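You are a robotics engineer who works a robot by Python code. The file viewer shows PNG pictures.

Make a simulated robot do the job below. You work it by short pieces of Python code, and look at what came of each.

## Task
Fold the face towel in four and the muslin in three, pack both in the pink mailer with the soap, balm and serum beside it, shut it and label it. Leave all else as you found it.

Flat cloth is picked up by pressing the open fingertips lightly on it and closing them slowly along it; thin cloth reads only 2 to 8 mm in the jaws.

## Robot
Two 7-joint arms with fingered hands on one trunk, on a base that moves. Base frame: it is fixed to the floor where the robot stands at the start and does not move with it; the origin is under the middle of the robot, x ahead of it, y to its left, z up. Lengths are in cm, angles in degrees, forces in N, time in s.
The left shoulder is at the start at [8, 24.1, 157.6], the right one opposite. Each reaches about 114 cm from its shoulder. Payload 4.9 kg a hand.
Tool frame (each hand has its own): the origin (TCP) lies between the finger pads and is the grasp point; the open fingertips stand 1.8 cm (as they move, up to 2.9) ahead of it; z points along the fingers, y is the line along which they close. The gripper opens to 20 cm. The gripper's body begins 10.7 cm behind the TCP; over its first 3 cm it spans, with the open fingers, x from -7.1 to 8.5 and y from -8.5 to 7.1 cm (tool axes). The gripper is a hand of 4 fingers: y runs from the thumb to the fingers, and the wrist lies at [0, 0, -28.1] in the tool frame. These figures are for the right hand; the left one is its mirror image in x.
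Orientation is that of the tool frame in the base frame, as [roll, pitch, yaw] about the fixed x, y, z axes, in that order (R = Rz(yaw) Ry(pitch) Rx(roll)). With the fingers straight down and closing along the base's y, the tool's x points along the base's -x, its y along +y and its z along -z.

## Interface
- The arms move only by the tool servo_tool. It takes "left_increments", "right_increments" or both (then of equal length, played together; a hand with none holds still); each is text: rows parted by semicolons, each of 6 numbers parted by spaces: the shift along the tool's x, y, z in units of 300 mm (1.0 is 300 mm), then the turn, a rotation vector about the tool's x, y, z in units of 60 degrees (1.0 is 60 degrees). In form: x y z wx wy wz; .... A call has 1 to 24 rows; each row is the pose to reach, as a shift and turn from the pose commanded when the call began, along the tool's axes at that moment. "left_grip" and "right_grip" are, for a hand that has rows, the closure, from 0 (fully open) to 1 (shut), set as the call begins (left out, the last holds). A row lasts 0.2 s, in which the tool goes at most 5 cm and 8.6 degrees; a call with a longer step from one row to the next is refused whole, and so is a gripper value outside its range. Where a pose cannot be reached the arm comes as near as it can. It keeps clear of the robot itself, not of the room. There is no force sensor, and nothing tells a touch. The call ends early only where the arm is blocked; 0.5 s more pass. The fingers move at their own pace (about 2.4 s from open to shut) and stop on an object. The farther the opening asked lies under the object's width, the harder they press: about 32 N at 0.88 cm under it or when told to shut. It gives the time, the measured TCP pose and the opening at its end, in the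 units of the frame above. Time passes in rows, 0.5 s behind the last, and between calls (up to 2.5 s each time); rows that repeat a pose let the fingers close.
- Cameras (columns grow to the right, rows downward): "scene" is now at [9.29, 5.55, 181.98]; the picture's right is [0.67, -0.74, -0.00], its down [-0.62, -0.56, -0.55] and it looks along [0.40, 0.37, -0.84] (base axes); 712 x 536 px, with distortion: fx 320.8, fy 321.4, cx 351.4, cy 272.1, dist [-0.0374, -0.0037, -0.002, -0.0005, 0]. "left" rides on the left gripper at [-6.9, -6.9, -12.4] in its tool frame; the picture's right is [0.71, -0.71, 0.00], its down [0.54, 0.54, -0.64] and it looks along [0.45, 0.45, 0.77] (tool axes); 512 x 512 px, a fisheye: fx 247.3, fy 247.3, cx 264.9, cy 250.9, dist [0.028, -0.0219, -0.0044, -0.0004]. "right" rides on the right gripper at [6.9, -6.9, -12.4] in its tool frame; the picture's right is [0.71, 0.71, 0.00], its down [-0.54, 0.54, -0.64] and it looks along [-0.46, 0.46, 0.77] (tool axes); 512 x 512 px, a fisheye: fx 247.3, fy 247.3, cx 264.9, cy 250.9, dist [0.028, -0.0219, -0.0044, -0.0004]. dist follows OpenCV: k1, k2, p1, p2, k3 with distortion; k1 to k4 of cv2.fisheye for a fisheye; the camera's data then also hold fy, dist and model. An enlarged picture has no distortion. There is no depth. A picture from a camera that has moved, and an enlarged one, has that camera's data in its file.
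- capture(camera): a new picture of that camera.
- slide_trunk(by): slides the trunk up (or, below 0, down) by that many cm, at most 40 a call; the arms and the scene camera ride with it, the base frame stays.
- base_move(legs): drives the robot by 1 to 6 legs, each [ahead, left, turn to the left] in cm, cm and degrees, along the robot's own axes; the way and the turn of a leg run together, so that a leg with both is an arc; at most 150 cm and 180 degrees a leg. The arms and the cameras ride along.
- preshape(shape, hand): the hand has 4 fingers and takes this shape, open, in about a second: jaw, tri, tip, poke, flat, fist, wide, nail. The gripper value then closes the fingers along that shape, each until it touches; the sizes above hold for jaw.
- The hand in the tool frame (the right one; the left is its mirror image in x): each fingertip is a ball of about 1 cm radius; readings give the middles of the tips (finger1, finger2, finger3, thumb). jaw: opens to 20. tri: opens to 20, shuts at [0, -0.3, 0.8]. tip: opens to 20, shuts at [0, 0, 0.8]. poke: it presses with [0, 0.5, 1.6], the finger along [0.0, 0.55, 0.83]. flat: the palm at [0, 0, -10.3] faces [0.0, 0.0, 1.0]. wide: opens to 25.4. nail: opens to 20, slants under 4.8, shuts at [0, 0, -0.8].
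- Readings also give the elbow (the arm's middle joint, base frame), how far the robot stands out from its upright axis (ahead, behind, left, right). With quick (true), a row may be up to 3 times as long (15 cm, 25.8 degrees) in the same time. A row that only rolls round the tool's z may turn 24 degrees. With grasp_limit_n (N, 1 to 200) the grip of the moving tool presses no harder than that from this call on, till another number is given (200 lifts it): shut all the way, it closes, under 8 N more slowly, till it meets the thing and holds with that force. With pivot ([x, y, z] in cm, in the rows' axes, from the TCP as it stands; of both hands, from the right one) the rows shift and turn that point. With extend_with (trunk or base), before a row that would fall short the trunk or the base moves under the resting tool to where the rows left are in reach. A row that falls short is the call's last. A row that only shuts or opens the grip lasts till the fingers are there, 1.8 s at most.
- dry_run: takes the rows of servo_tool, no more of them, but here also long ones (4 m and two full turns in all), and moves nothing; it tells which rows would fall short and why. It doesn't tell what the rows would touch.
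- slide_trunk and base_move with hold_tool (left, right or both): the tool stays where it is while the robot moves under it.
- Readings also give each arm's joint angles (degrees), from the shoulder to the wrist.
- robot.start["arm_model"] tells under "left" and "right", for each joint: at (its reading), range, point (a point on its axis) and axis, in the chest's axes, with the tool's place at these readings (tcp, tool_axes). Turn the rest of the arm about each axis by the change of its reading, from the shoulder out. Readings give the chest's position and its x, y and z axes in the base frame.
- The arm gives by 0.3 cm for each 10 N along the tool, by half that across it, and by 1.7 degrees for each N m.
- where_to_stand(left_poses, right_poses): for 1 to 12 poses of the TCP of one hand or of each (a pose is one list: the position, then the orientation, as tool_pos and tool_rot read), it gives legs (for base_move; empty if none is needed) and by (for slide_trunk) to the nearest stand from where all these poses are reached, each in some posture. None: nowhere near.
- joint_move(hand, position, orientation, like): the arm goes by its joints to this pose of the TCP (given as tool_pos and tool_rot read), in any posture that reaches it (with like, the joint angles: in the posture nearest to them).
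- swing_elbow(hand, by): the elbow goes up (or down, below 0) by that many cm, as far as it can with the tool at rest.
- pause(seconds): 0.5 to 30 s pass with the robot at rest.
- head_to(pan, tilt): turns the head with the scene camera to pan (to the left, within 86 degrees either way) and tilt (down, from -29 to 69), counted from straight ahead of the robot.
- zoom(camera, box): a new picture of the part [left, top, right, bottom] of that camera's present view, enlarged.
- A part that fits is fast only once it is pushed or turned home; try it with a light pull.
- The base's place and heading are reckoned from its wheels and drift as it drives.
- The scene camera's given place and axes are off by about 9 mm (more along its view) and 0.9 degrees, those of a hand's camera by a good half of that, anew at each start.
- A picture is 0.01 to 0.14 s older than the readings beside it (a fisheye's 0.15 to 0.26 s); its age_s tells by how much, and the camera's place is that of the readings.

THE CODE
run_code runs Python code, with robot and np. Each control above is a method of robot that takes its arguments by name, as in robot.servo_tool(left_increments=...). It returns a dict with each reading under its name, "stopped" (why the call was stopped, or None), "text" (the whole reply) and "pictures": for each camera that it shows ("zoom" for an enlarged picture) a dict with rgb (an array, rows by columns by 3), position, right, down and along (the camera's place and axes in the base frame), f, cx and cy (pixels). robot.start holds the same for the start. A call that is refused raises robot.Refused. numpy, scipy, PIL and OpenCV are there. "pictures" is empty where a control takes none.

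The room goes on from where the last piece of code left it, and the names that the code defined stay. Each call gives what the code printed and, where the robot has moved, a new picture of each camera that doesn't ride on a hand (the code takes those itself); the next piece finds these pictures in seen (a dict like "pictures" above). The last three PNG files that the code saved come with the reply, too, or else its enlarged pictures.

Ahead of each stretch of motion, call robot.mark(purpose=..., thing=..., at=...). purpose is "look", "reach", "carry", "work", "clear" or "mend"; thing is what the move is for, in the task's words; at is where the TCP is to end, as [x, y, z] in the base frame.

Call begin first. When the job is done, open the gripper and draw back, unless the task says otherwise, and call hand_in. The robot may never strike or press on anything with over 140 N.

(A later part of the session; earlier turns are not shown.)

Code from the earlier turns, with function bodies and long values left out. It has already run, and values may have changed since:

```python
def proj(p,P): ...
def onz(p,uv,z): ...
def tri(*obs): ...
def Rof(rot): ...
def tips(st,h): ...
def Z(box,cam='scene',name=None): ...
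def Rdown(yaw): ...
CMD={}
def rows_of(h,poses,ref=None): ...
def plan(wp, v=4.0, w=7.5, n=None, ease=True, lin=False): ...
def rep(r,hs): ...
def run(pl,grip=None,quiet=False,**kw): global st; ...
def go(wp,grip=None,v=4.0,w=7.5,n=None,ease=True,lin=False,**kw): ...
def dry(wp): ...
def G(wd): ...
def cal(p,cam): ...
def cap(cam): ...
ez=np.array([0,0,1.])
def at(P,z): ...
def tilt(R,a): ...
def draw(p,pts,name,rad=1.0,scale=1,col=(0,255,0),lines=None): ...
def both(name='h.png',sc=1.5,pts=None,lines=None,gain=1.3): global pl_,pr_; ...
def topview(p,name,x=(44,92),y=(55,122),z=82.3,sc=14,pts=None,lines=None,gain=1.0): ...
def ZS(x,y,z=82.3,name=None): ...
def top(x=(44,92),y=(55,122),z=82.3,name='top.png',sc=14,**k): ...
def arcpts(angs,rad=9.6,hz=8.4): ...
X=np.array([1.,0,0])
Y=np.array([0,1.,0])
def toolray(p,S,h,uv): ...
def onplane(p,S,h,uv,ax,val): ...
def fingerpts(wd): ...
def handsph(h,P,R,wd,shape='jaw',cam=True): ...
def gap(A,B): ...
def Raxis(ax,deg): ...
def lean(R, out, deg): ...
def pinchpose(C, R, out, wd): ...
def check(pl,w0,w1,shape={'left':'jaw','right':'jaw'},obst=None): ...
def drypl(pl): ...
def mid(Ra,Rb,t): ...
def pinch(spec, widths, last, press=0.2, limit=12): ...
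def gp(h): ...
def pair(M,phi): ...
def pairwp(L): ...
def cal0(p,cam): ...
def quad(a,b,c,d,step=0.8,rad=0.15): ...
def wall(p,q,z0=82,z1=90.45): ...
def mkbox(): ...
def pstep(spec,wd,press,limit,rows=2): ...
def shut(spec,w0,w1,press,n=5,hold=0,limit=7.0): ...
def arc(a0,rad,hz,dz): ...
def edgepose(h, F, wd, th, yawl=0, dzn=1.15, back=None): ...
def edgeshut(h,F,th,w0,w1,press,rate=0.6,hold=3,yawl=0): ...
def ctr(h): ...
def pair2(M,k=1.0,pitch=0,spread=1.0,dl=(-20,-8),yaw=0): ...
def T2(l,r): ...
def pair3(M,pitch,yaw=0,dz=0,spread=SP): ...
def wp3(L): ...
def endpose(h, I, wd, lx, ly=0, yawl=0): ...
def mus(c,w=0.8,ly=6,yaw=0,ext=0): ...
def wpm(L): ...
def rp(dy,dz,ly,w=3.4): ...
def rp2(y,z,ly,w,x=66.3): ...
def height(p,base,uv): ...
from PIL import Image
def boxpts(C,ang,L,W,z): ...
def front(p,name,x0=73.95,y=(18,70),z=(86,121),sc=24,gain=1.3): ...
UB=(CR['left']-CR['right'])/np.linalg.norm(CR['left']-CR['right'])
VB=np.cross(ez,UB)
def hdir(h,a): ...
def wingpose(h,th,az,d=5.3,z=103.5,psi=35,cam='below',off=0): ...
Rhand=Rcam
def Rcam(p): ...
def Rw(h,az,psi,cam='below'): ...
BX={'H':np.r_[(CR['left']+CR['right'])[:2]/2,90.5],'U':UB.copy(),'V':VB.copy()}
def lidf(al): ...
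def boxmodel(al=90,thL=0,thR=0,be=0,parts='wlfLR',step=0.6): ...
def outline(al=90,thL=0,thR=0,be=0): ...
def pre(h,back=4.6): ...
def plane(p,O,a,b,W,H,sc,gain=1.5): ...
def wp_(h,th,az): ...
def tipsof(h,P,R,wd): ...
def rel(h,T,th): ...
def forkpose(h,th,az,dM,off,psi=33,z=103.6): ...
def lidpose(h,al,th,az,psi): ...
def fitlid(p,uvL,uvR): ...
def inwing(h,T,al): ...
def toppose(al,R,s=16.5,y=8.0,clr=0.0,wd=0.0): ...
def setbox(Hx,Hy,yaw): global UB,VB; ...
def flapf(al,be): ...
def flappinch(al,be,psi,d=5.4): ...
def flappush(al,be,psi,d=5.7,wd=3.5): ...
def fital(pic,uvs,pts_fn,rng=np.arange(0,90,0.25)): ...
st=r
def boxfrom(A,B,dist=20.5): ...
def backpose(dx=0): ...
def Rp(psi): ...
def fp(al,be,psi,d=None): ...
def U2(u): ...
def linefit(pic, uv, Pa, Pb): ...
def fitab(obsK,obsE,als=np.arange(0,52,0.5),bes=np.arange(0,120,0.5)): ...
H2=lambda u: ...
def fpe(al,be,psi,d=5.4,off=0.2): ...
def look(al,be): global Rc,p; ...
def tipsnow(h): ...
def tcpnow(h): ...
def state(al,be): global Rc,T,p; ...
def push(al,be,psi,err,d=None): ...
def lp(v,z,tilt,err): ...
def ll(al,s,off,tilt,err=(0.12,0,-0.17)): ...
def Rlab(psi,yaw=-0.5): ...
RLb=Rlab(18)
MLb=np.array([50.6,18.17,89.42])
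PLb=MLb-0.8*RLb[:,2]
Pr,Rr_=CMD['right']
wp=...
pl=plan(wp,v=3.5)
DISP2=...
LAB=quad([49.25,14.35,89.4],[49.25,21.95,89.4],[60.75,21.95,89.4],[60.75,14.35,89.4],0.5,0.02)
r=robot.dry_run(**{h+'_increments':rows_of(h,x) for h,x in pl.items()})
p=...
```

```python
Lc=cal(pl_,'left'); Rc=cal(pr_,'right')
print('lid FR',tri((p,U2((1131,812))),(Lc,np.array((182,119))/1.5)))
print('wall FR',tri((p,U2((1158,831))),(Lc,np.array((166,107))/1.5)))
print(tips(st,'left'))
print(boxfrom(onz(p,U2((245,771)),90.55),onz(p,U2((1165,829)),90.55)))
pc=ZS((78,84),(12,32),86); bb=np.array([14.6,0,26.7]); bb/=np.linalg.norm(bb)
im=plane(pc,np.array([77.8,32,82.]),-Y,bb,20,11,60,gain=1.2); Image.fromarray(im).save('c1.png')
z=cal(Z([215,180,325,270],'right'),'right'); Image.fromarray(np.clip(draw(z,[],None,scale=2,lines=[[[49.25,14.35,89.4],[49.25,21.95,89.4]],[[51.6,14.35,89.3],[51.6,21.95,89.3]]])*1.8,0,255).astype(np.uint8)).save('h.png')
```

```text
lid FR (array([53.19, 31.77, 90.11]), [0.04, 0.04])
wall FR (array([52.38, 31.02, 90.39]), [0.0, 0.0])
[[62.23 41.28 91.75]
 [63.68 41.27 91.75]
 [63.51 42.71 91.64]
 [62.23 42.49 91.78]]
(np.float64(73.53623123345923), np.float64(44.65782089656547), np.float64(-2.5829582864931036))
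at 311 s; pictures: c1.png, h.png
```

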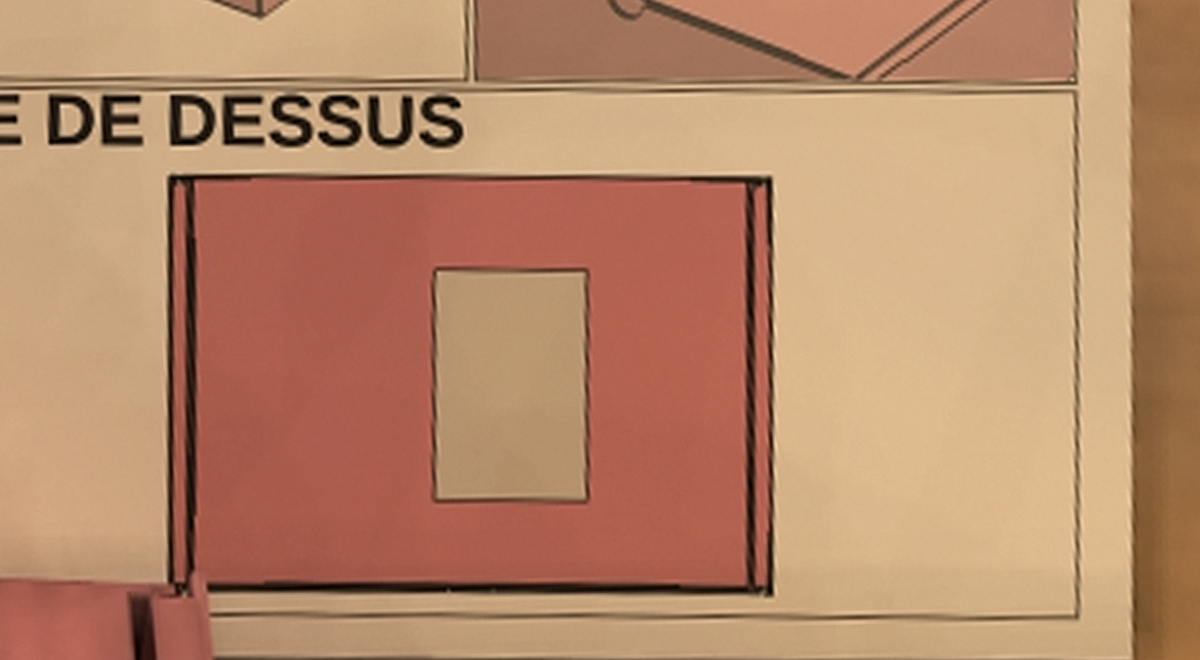

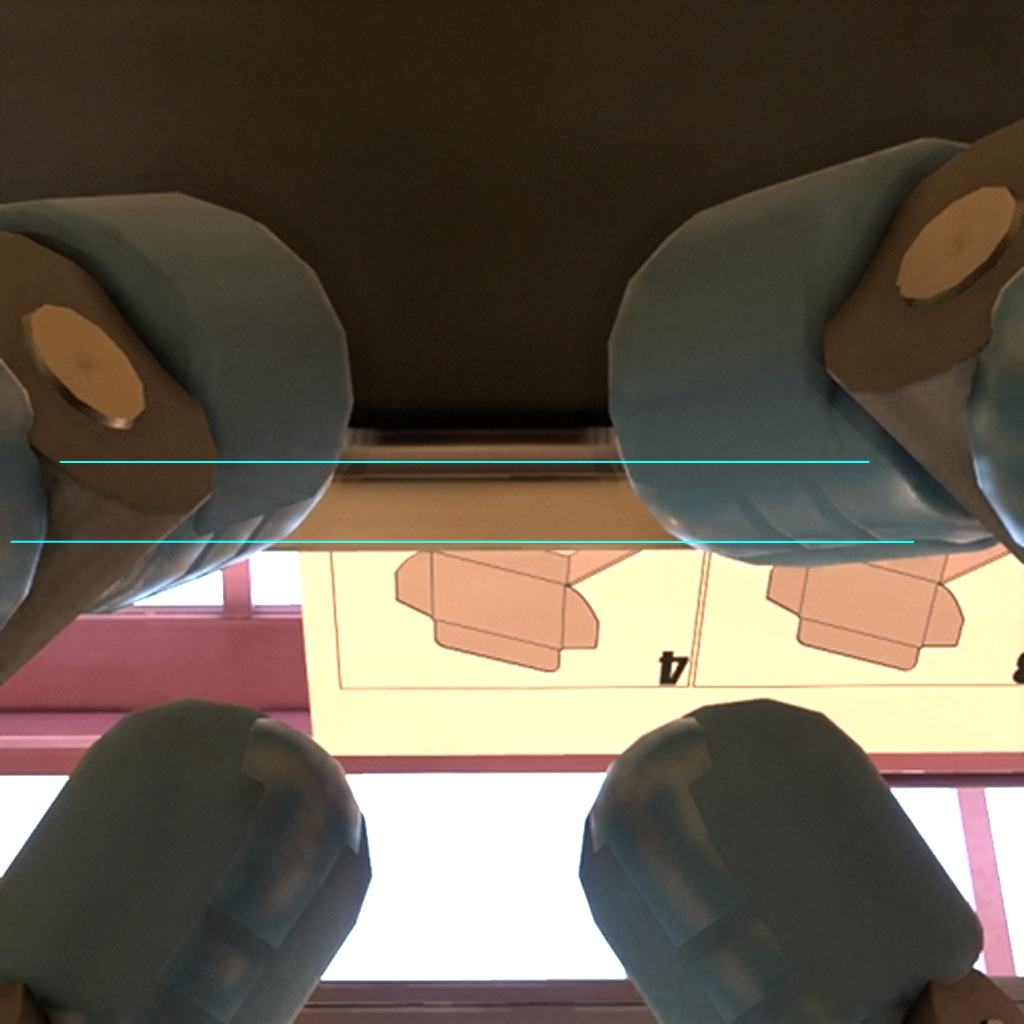

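```python
setbox(73.5,44.66,-2.58); H=BX['H']
MLb=np.array([50.68,18.15,89.5]); PLb=MLb-0.8*RLb[:,2]
TT=tipsof('right',PLb+[-0.1,0,-0.05],RLb,3.4); print(np.round(TT,2), gap(handsph('right',PLb+[-0.1,0,-0.05],RLb,3.4),DISP2),gap(handsph('right',PLb+[-0.1,0,-0.05],RLb,0.6),DISP2))
Pl,Rl=CMD['left']; RW=lean(lean(Rdown(-135-2.6),Y,14),X,-3); PW=np.array([68.5,48.5,100.])
robot.mark(purpose='reach',thing='label',at=[float(x) for x in PLb])
go({'left':[(Pl+[0.2,0.2,2.5],Rl),(PW,RW)],'right':[(PLb+[-2.2,0,0.1],RLb),(PLb,RLb)]},n=5)
r=robot.servo_tool(right_increments='0 0 0 0 0 0',right_grip=1,grasp_limit_n=12); st=r; rep(r,('right',)); print(r['right_fingertips'],np.round(tips(st,'right'),2))
both('h.png',gain=1.5)
p=ZS((46,78),(8,62),90); Image.fromarray(draw(p,[],None,scale=2)).save('z.png')
```

```text
[[50.01 20.06 87.63]
 [51.19 20.05 91.27]
 [51.15 16.24 91.27]
 [49.97 16.25 87.63]] 0.8073942218527547 0.04594800875016661
left [68.51 48.49 99.88] [167.4, 7.1, 41.4] err [ 0.01 -0.01 -0.12] rot err [-0.1  -0.14  0.17] w 0.01 q [15.1, 25.1, -38.9, 88.3, 27.6, -98.3, -19.6]
right [50.05 18.12 89.63] [114.6, 41.9, 106.7] err [ 0.13 -0.04 -0.12] rot err [0.36 0.05 0.08] w 3.38 q [-27.6, -36.0, 11.0, 100.9, -102.9, -16.7, 71.2]
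right [49.93 18.18 89.86] [114.1, 42.1, 106.3] err [0.01 0.02 0.11] rot err [ 0.28 -0.37  0.02] w 0.33 q [-27.8, -36.0, 11.0, 101.0, -103.1, -17.0, 71.4]
[[0.98, 0.05, 0.81], [-0.07, 1.16, 0.8], [-1.16, 0.02, 0.82], [-0.05, -1.01, 0.81]] [[50.51 18.91 88.99]
 [50.96 18.94 90.45]
 [50.96 17.36 90.4 ]
 [50.49 17.43 88.96]]
at 314 s; pictures: scene, h.png, z.png
```

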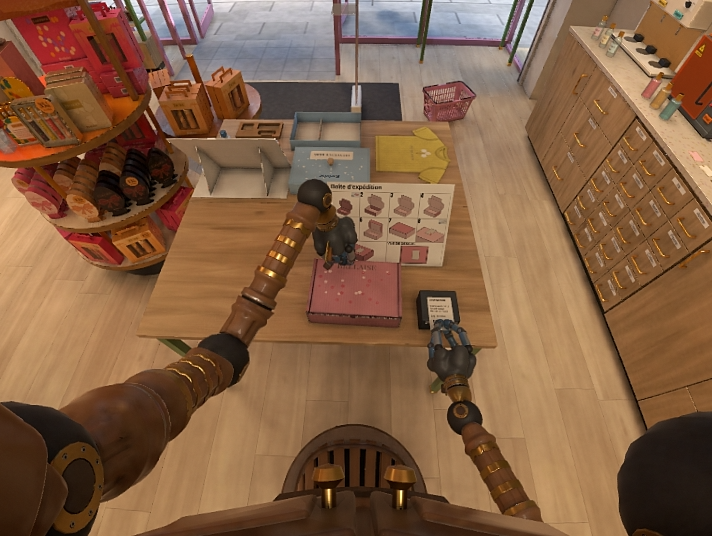

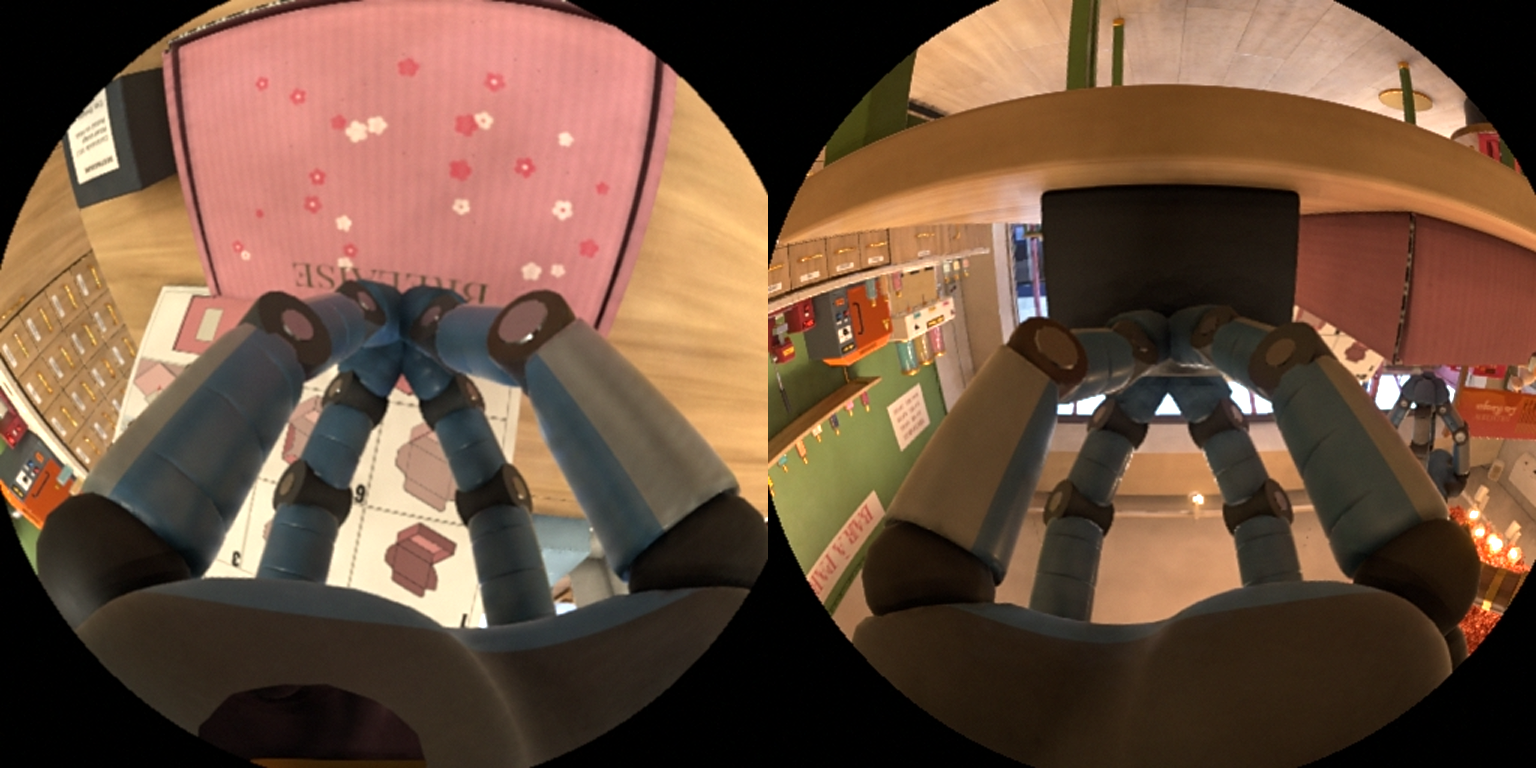

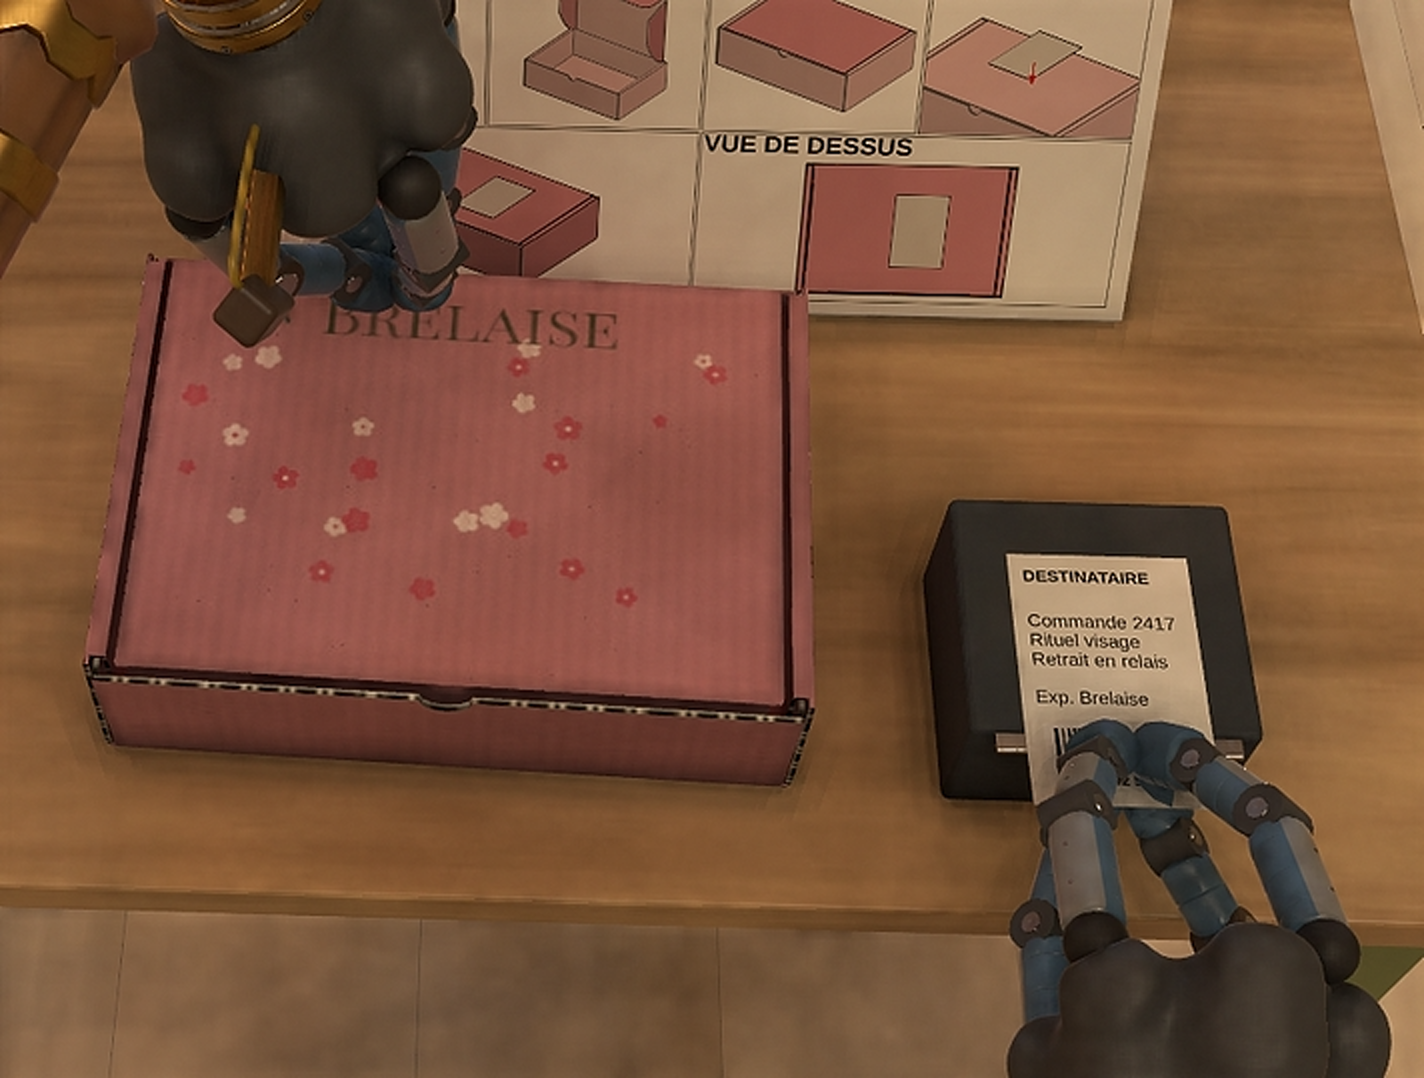

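```python
P0,R0=CMD['right']; piv=np.array([60.75,18.1,89.45])
def peel(a,dz=0):
    Rr=Raxis(Y,a); return (piv+Rr@(P0+[0,0,0.15]-piv)+dz*ez,Rr@R0)
print(peel(10)[0],-peel(10)[1][:,2])
robot.mark(purpose='carry',thing='label',at=[58.5,43.0,93.0])
go({'right':[peel(4),peel(10,0.2),peel(11,2.0),peel(11,4.0)]},n=8); print(st['right_fingertips'])
both('h.png',gain=1.5)
p=ZS((46,78),(8,62),90); Image.fromarray(draw(p,[],None,scale=2)).save('z.png')
```

```text
[50.16 18.16 91.77] [-0.88  0.01  0.47]
right [50.23 18.14 95.88] [128.1, 38.0, 115.5] err [ 0.03 -0.02 -0.08] rot err [0.28 0.09 0.12] w 0.29 q [-43.1, -41.7, 18.3, 118.6, -39.2, -31.1, 16.4]
[[1.11, -0.1, 0.88], [0.03, 1.01, 0.67], [-1.12, -0.04, 0.69], [0.05, -1.12, 0.77]]
at 316 s; pictures: scene, h.png, z.png
```

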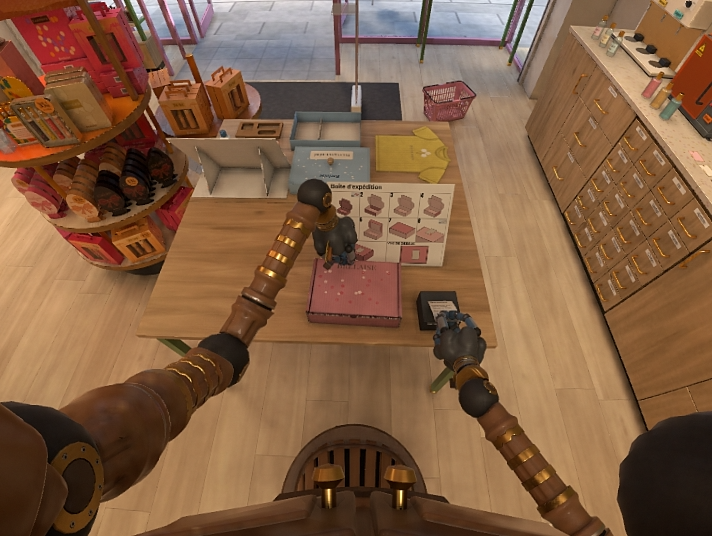

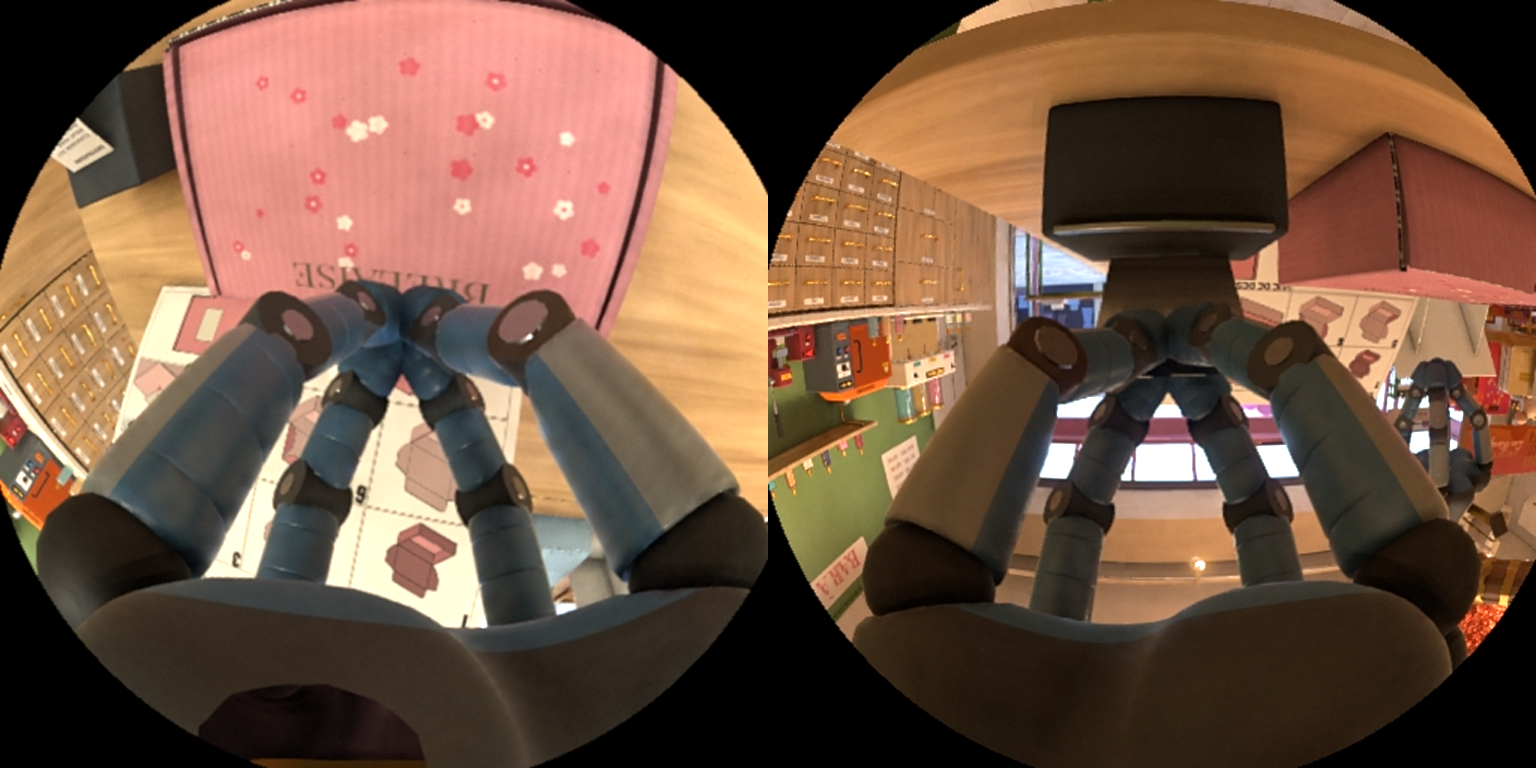

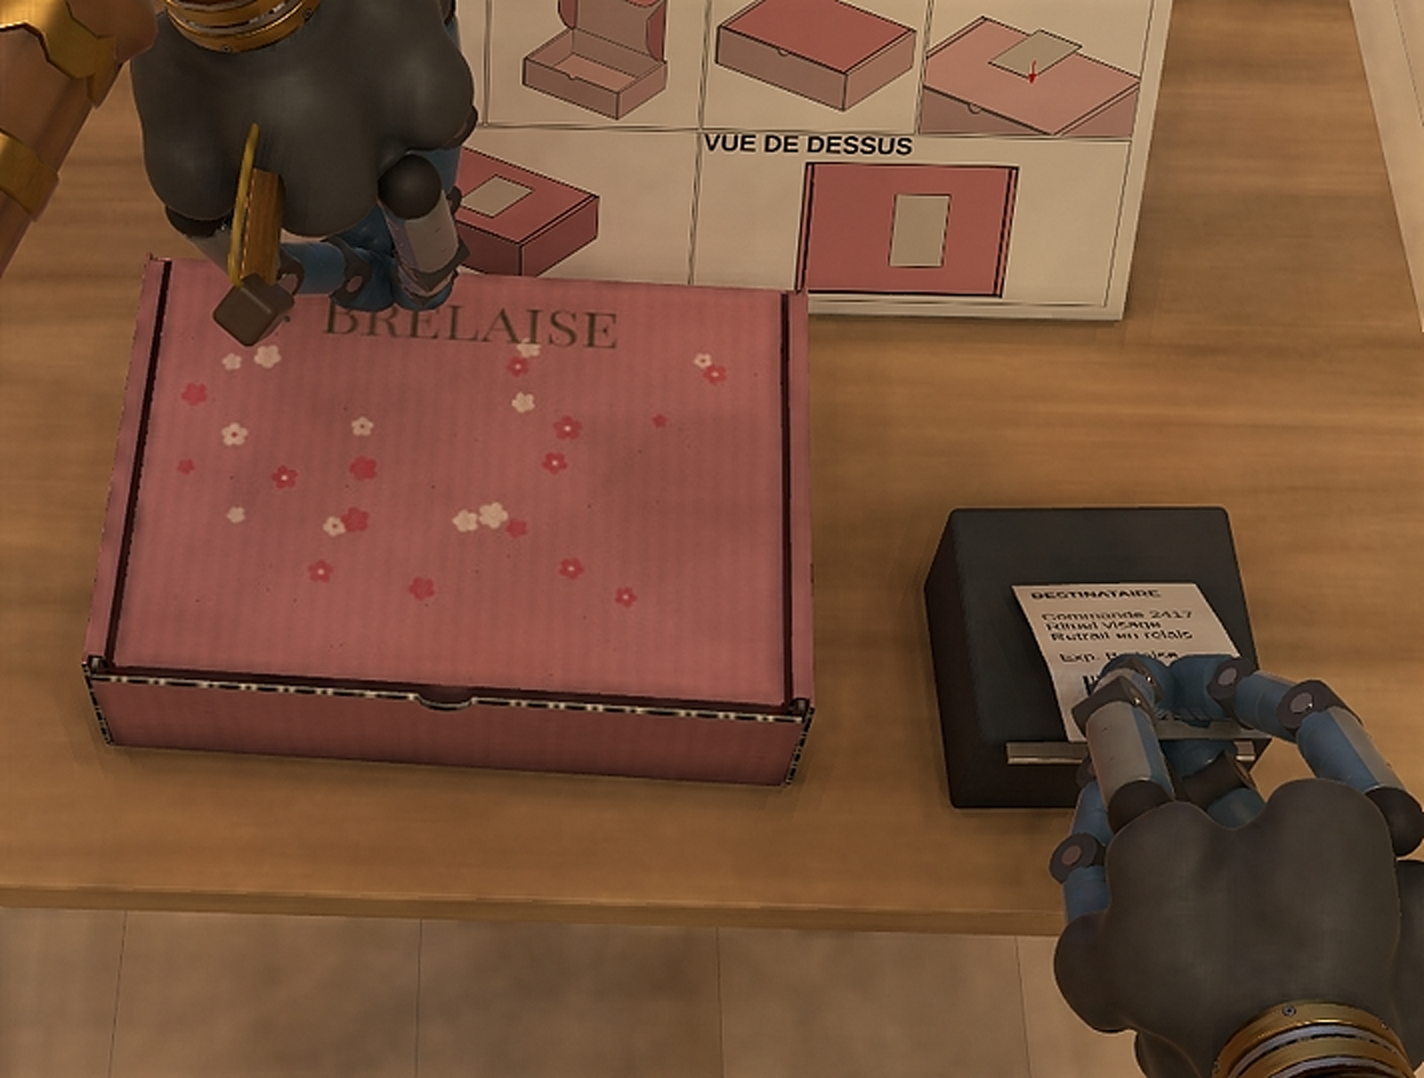

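```python
both('h.png',gain=1.3)
p=ZS((42,70),(8,30),90,name='z.png')
s=cap('scene'); Image.fromarray(s['rgb']).resize((1424,1072)).save('s.png')
print(tipsnow('right')); print(tipsnow('left'))
```

```text
[[50.5 18.8 94.6]
 [51.1 18.9 96. ]
 [51.1 17.3 96.2]
 [50.5 17.3 94.8]]
[[68.  47.6 99. ]
 [69.4 47.6 99.1]
 [69.4 48.9 98.8]
 [68.1 48.9 98.8]]
at 316 s; pictures: scene, h.png, z.png, s.png
```

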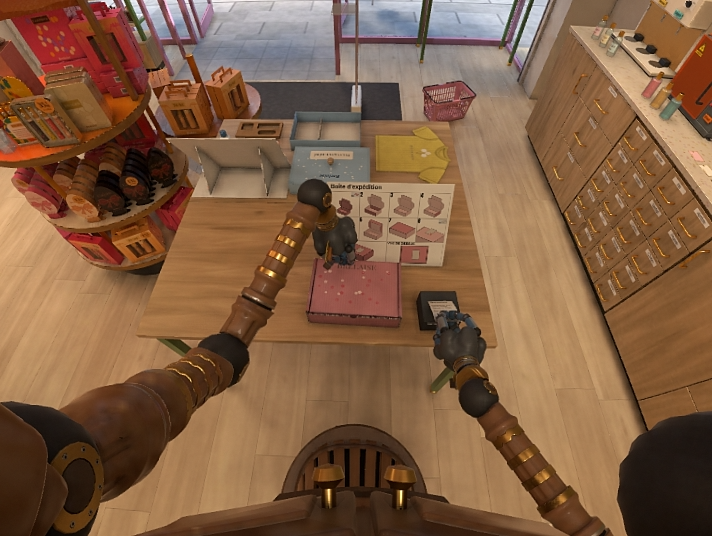

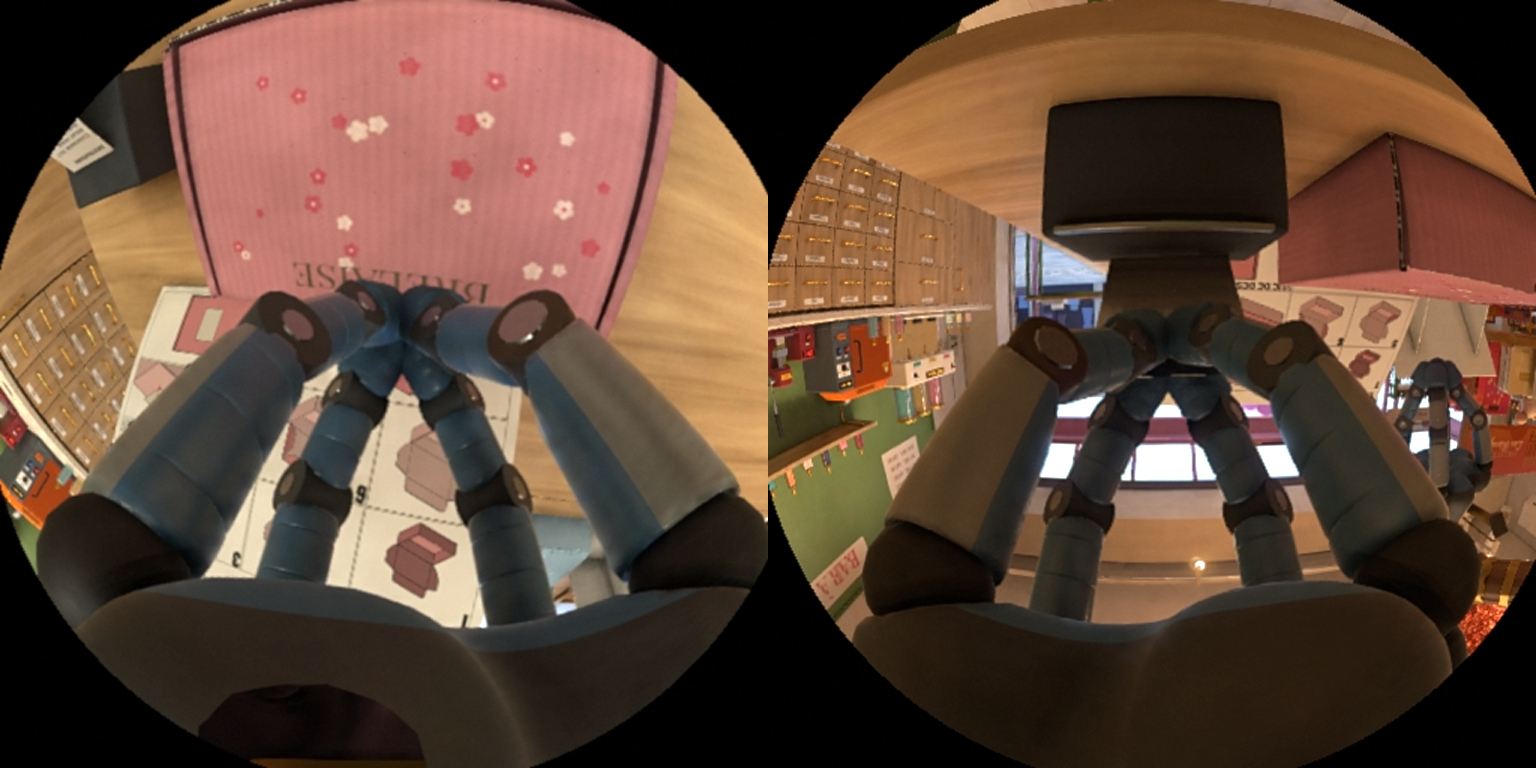

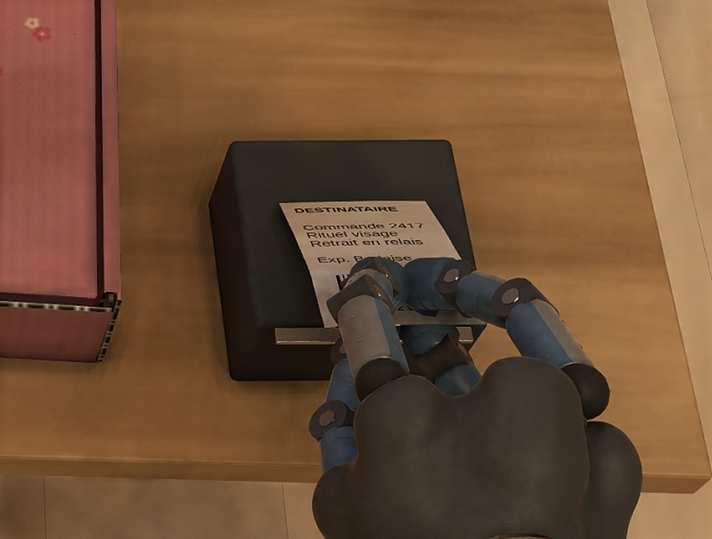

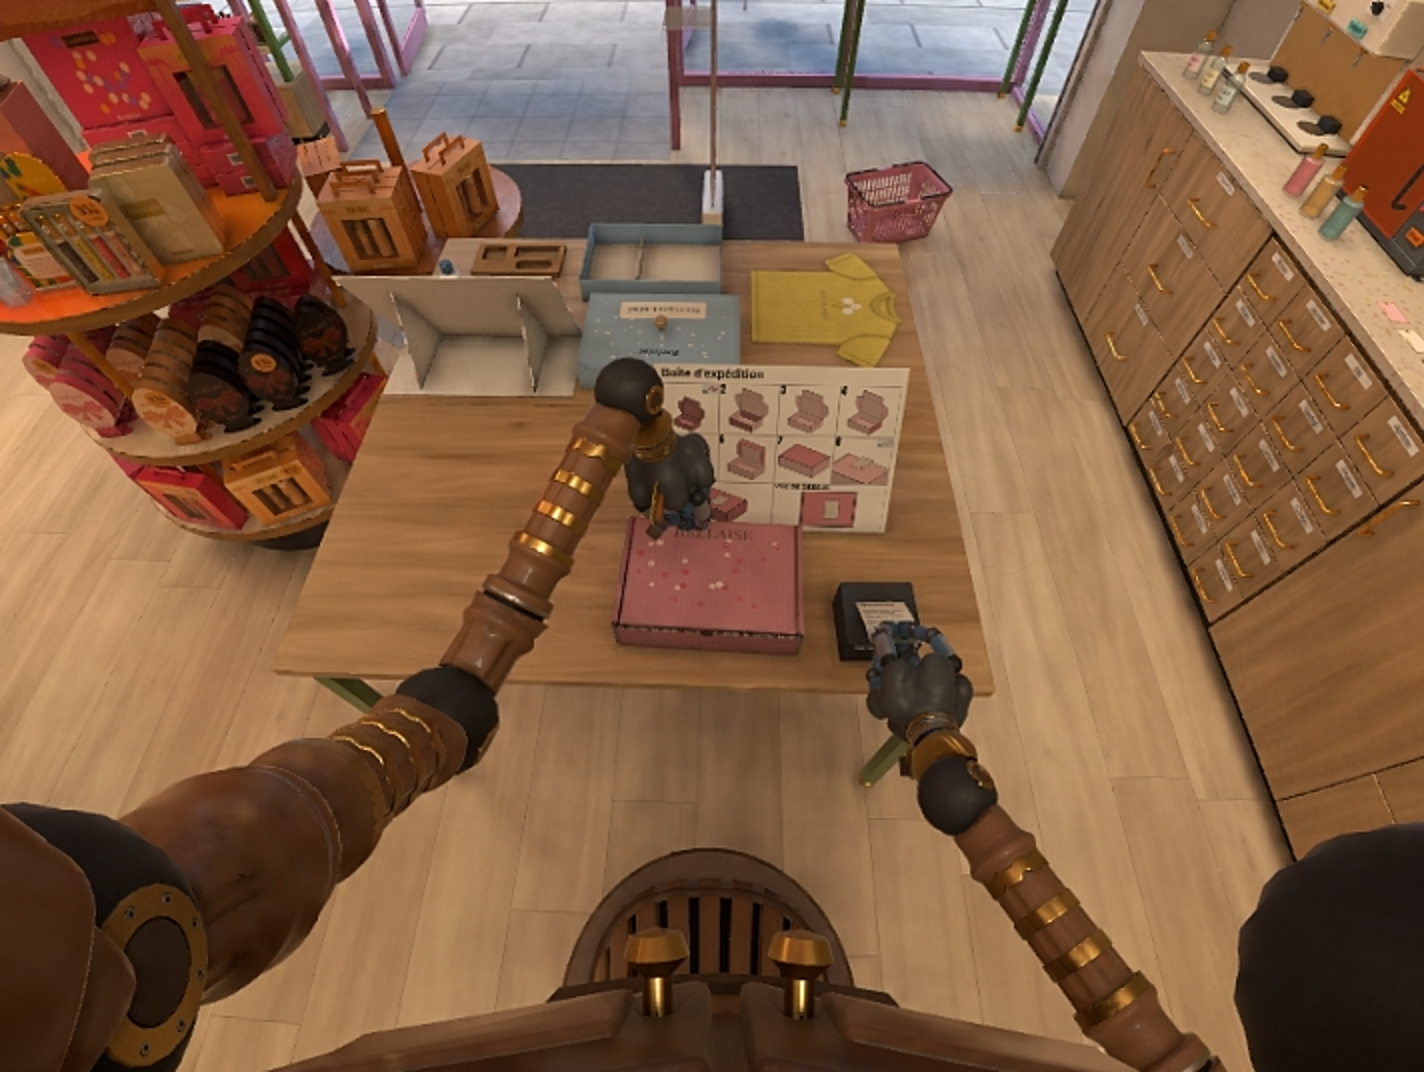

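```python
zl=cal(Z([25,65,95,135],cam='left',name='zl.png'),'left')
zr=cal(Z([200,140,340,280],cam='right'),'right'); Image.fromarray(np.clip(zr['rgb']*2.5,0,255).astype(np.uint8)).save('zr.png')
print(zl['rgb'].shape)
```

```text
(512, 512, 3)
at 316 s; pictures: zl.png, zr.png
```

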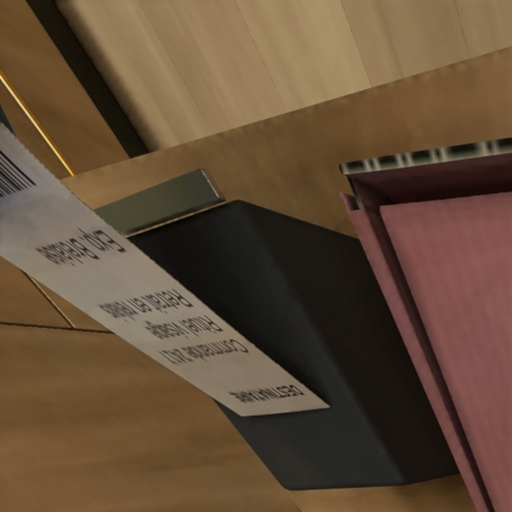

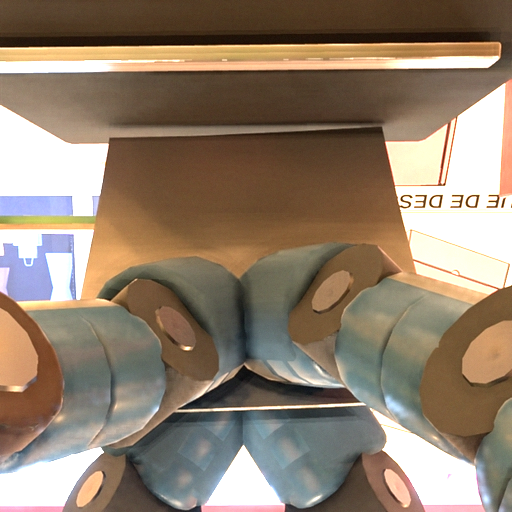

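```python
print(tri((p,(279,203)),(zl,(329,407)),(zr,(381,126))))
print(tri((p,(425,200)),(zl,(241,416)),(zr,(110,138))))
p_before=p
robot.mark(purpose='carry',thing='label',at=[51.0,19.5,100.5])
go({'right':[(np.array([50.5,18.4,98.5]),Rlab(29,-1.0)),(np.array([51.0,19.5,100.5]),Rlab(29,-2.6))]},v=2.0)
both('h.png',gain=1.3)
p=ZS((42,70),(8,30),90,name='z.png')
zl=cal(Z([15,70,105,160],cam='left',name='zl.png'),'left')
```

```text
(array([58.84, 21.97, 89.87]), [0.08, 0.18, 0.26])
(array([59.03, 14.38, 90.16]), [0.1, 0.17, 0.24])
right [ 51.02  19.49 100.35] [127.7, 38.0, 113.2] err [ 0.02 -0.01 -0.15] rot err [ 0.31 -0.2   0.18] w 0.29 q [-44.9, -41.4, 18.3, 125.0, -36.6, -39.0, 13.8]
at 317 s; pictures: scene, h.png, z.png, zl.png
```

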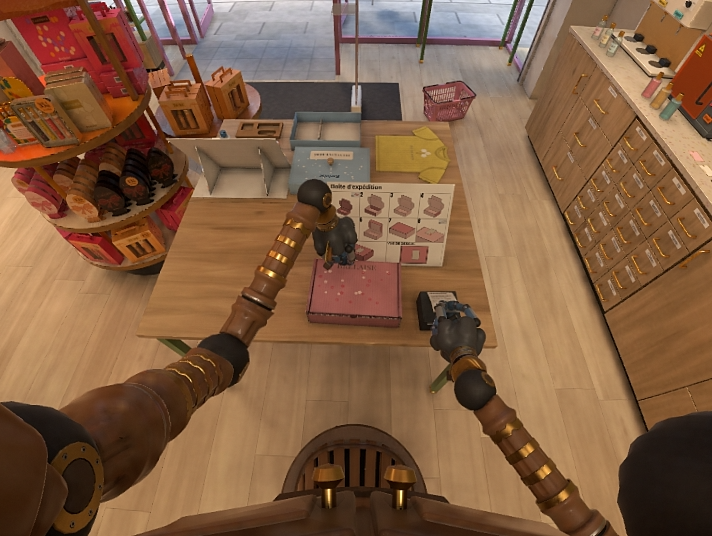

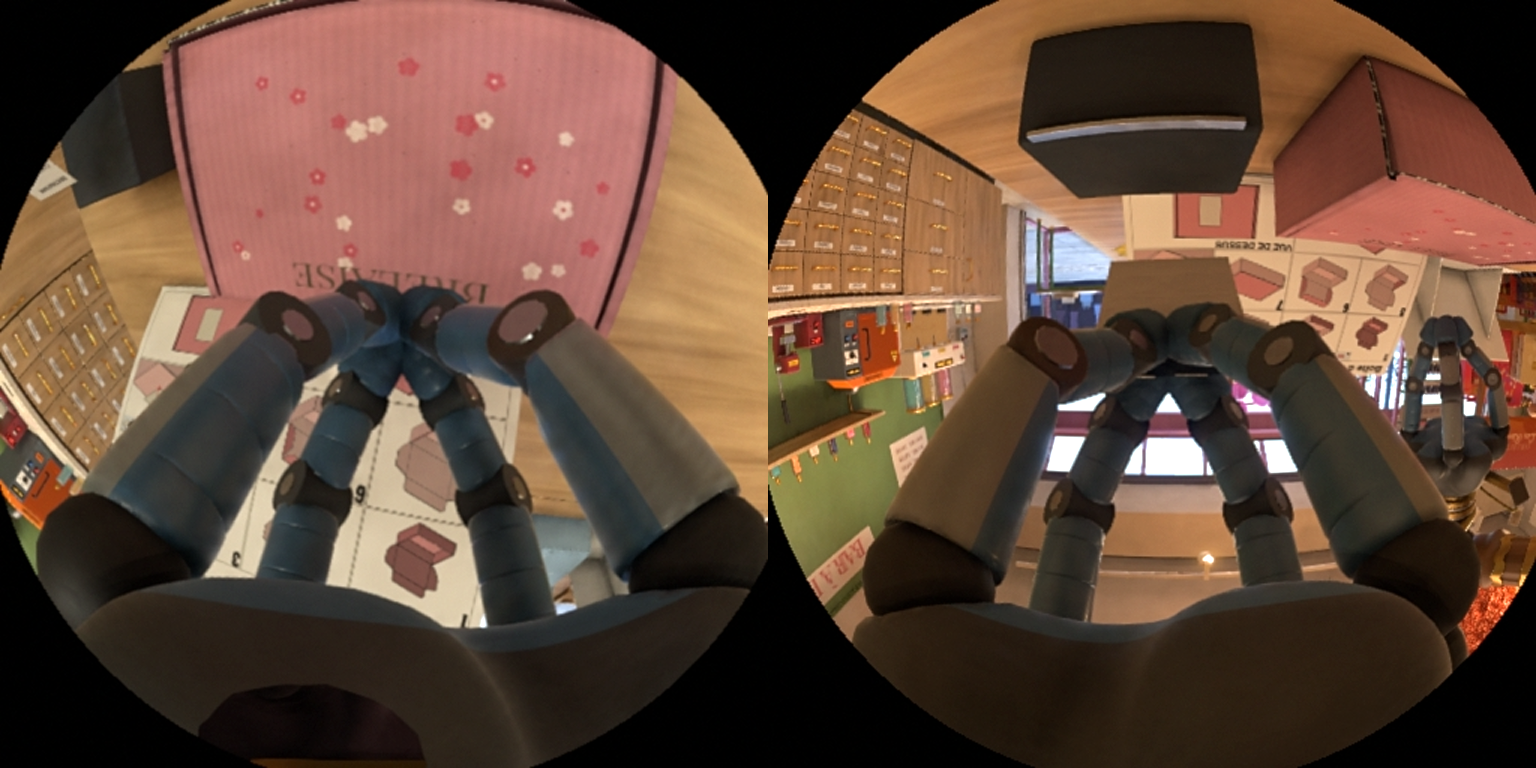

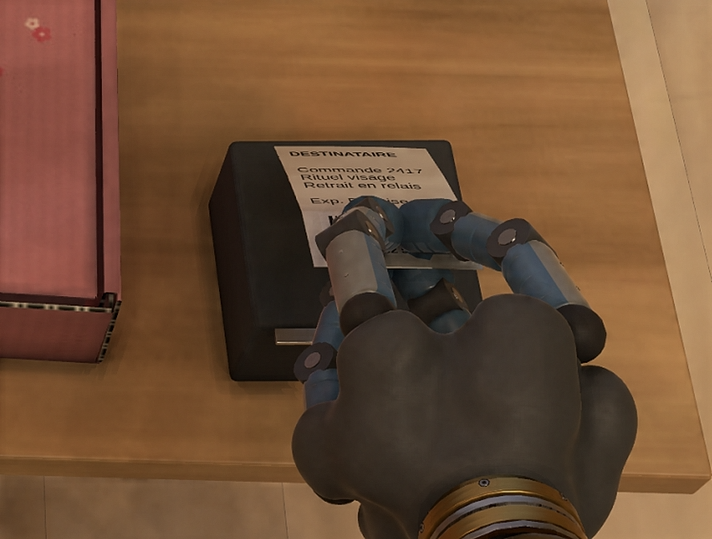

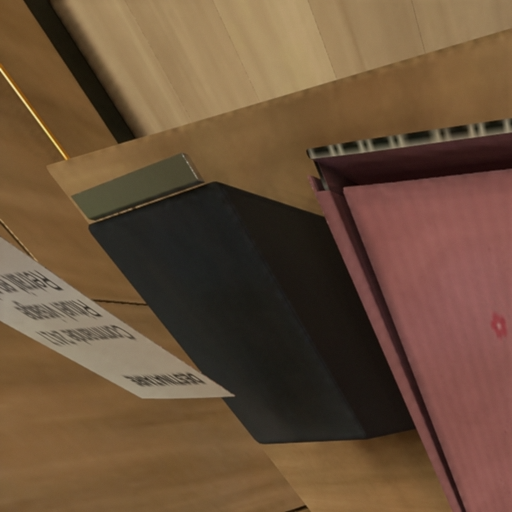

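```python
zr=cal(Z([200,140,340,280],cam='right'),'right'); Image.fromarray(np.clip(zr['rgb']*2.0,0,255).astype(np.uint8)).save('zr.png')
A1,e1=tri((p,(274,146)),(zl,(234,396)),(zr,(381,126)));print(A1,e1)
A2,e2=tri((p,(425,149)),(zl,(142,398)),(zr,(110,138)));print(A2,e2)
print(tri((p,(274,146)),(zl,(234,396))),tri((p,(425,149)),(zl,(142,398))))
T=tcpnow('right'); print(T)
Pn=np.array(st['right_tool_pos']); Rn=Rof(st['right_tool_rot'])
print((A1-Pn)@Rn,(A2-Pn)@Rn, np.linalg.norm(A1-A2), np.degrees(np.arctan2(-(A1-A2)[0],(A1-A2)[1])))
print('near-left corner', onz(p,(314,267),100.6))
print(BX, UB, VB)
pb=ZS((50,76),(27,62),90.5,name='z.png')
print(RW)
```

```text
[59.81 22.95 94.68] [0.13, 0.4, 0.29]
[59.7  15.39 94.94] [0.17, 0.4, 0.28]
(array([59.78, 22.97, 94.94]), [0.24, 0.24]) (array([59.65, 15.45, 95.22]), [0.25, 0.25])
(array([ 51.03,  19.49, 100.44]), array([[-0.31,  0.37,  0.88],
       [ 0.72,  0.69, -0.03],
       [-0.61,  0.62, -0.48]]))
[ 3.27  2.1  10.31] [-2.34 -2.98 10.35] 7.567354397484467 -0.8261908130342736
near-left corner [ 50.09  23.28 100.6 ]
{'H': array([73.5 , 44.66, 90.55]), 'U': array([0.05, 1.  , 0.  ]), 'V': array([-1.  ,  0.05,  0.  ])} [0.05 1.   0.  ] [-1.    0.05  0.  ]
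[[ 0.75  0.66  0.05]
 [ 0.65 -0.72 -0.24]
 [-0.12  0.21 -0.97]]
at 317 s; pictures: zr.png, z.png
```

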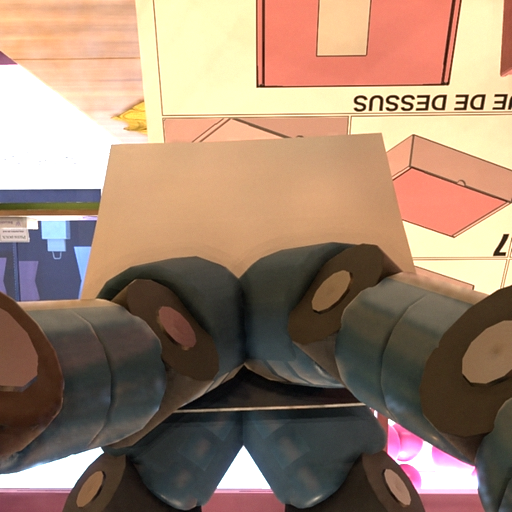

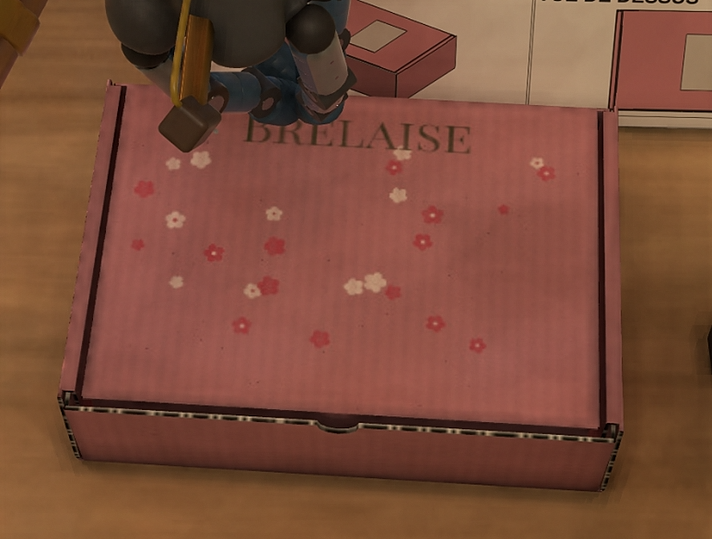

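```python
Hh=BX['H']
def uvof(P): d=np.array(P)-Hh; return np.array([d@UB,d@VB,d[2]]).round(2)
for u in [(350,152),(350,122),(470,155),(82,398),(600,428),(126,86),(597,110)]: print(u,uvof(onz(pb,u,90.45)))
def LB(u,v,z=90.47): P=Hh+u*UB+v*VB; P=P.copy(); P[2]=z; return P
TARG=[LB(-2+3.8,4.45),LB(-2-3.8,4.45),LB(-2-3.8,15.95),LB(-2+3.8,15.95),LB(-2+3.8,4.45)]
draw(pb,[],'z.png',lines=[TARG]+outline(0,-90,-90,-90)[:2],scale=1.5)
zc=Z([355,215,455,272],name='zc.png')
# label far edge in tool frame
F1=(A1-Pn)@Rn; F2=(A2-Pn)@Rn; FM=(F1+F2)/2
Rr=Raxis(ez,-1.5)@Rlab(29,-2.6)
print('edge vec',Rr@(F1-F2), 'mid', Rr@FM)
```

```text
(350, 152) [ 0.48  3.53 -0.1 ]
(350, 122) [ 0.62  1.45 -0.1 ]
(470, 155) [-6.42  3.27 -0.1 ]
(82, 398) [13.71 20.05 -0.1 ]
(600, 428) [-13.76  19.9   -0.1 ]
(126, 86) [13.97 -0.21 -0.1 ]
(597, 110) [-13.72  -0.36  -0.1 ]
edge vec [ 0.33  7.55 -0.31] mid [ 8.71 -0.61 -5.57]
at 317 s; pictures: z.png, zc.png
```

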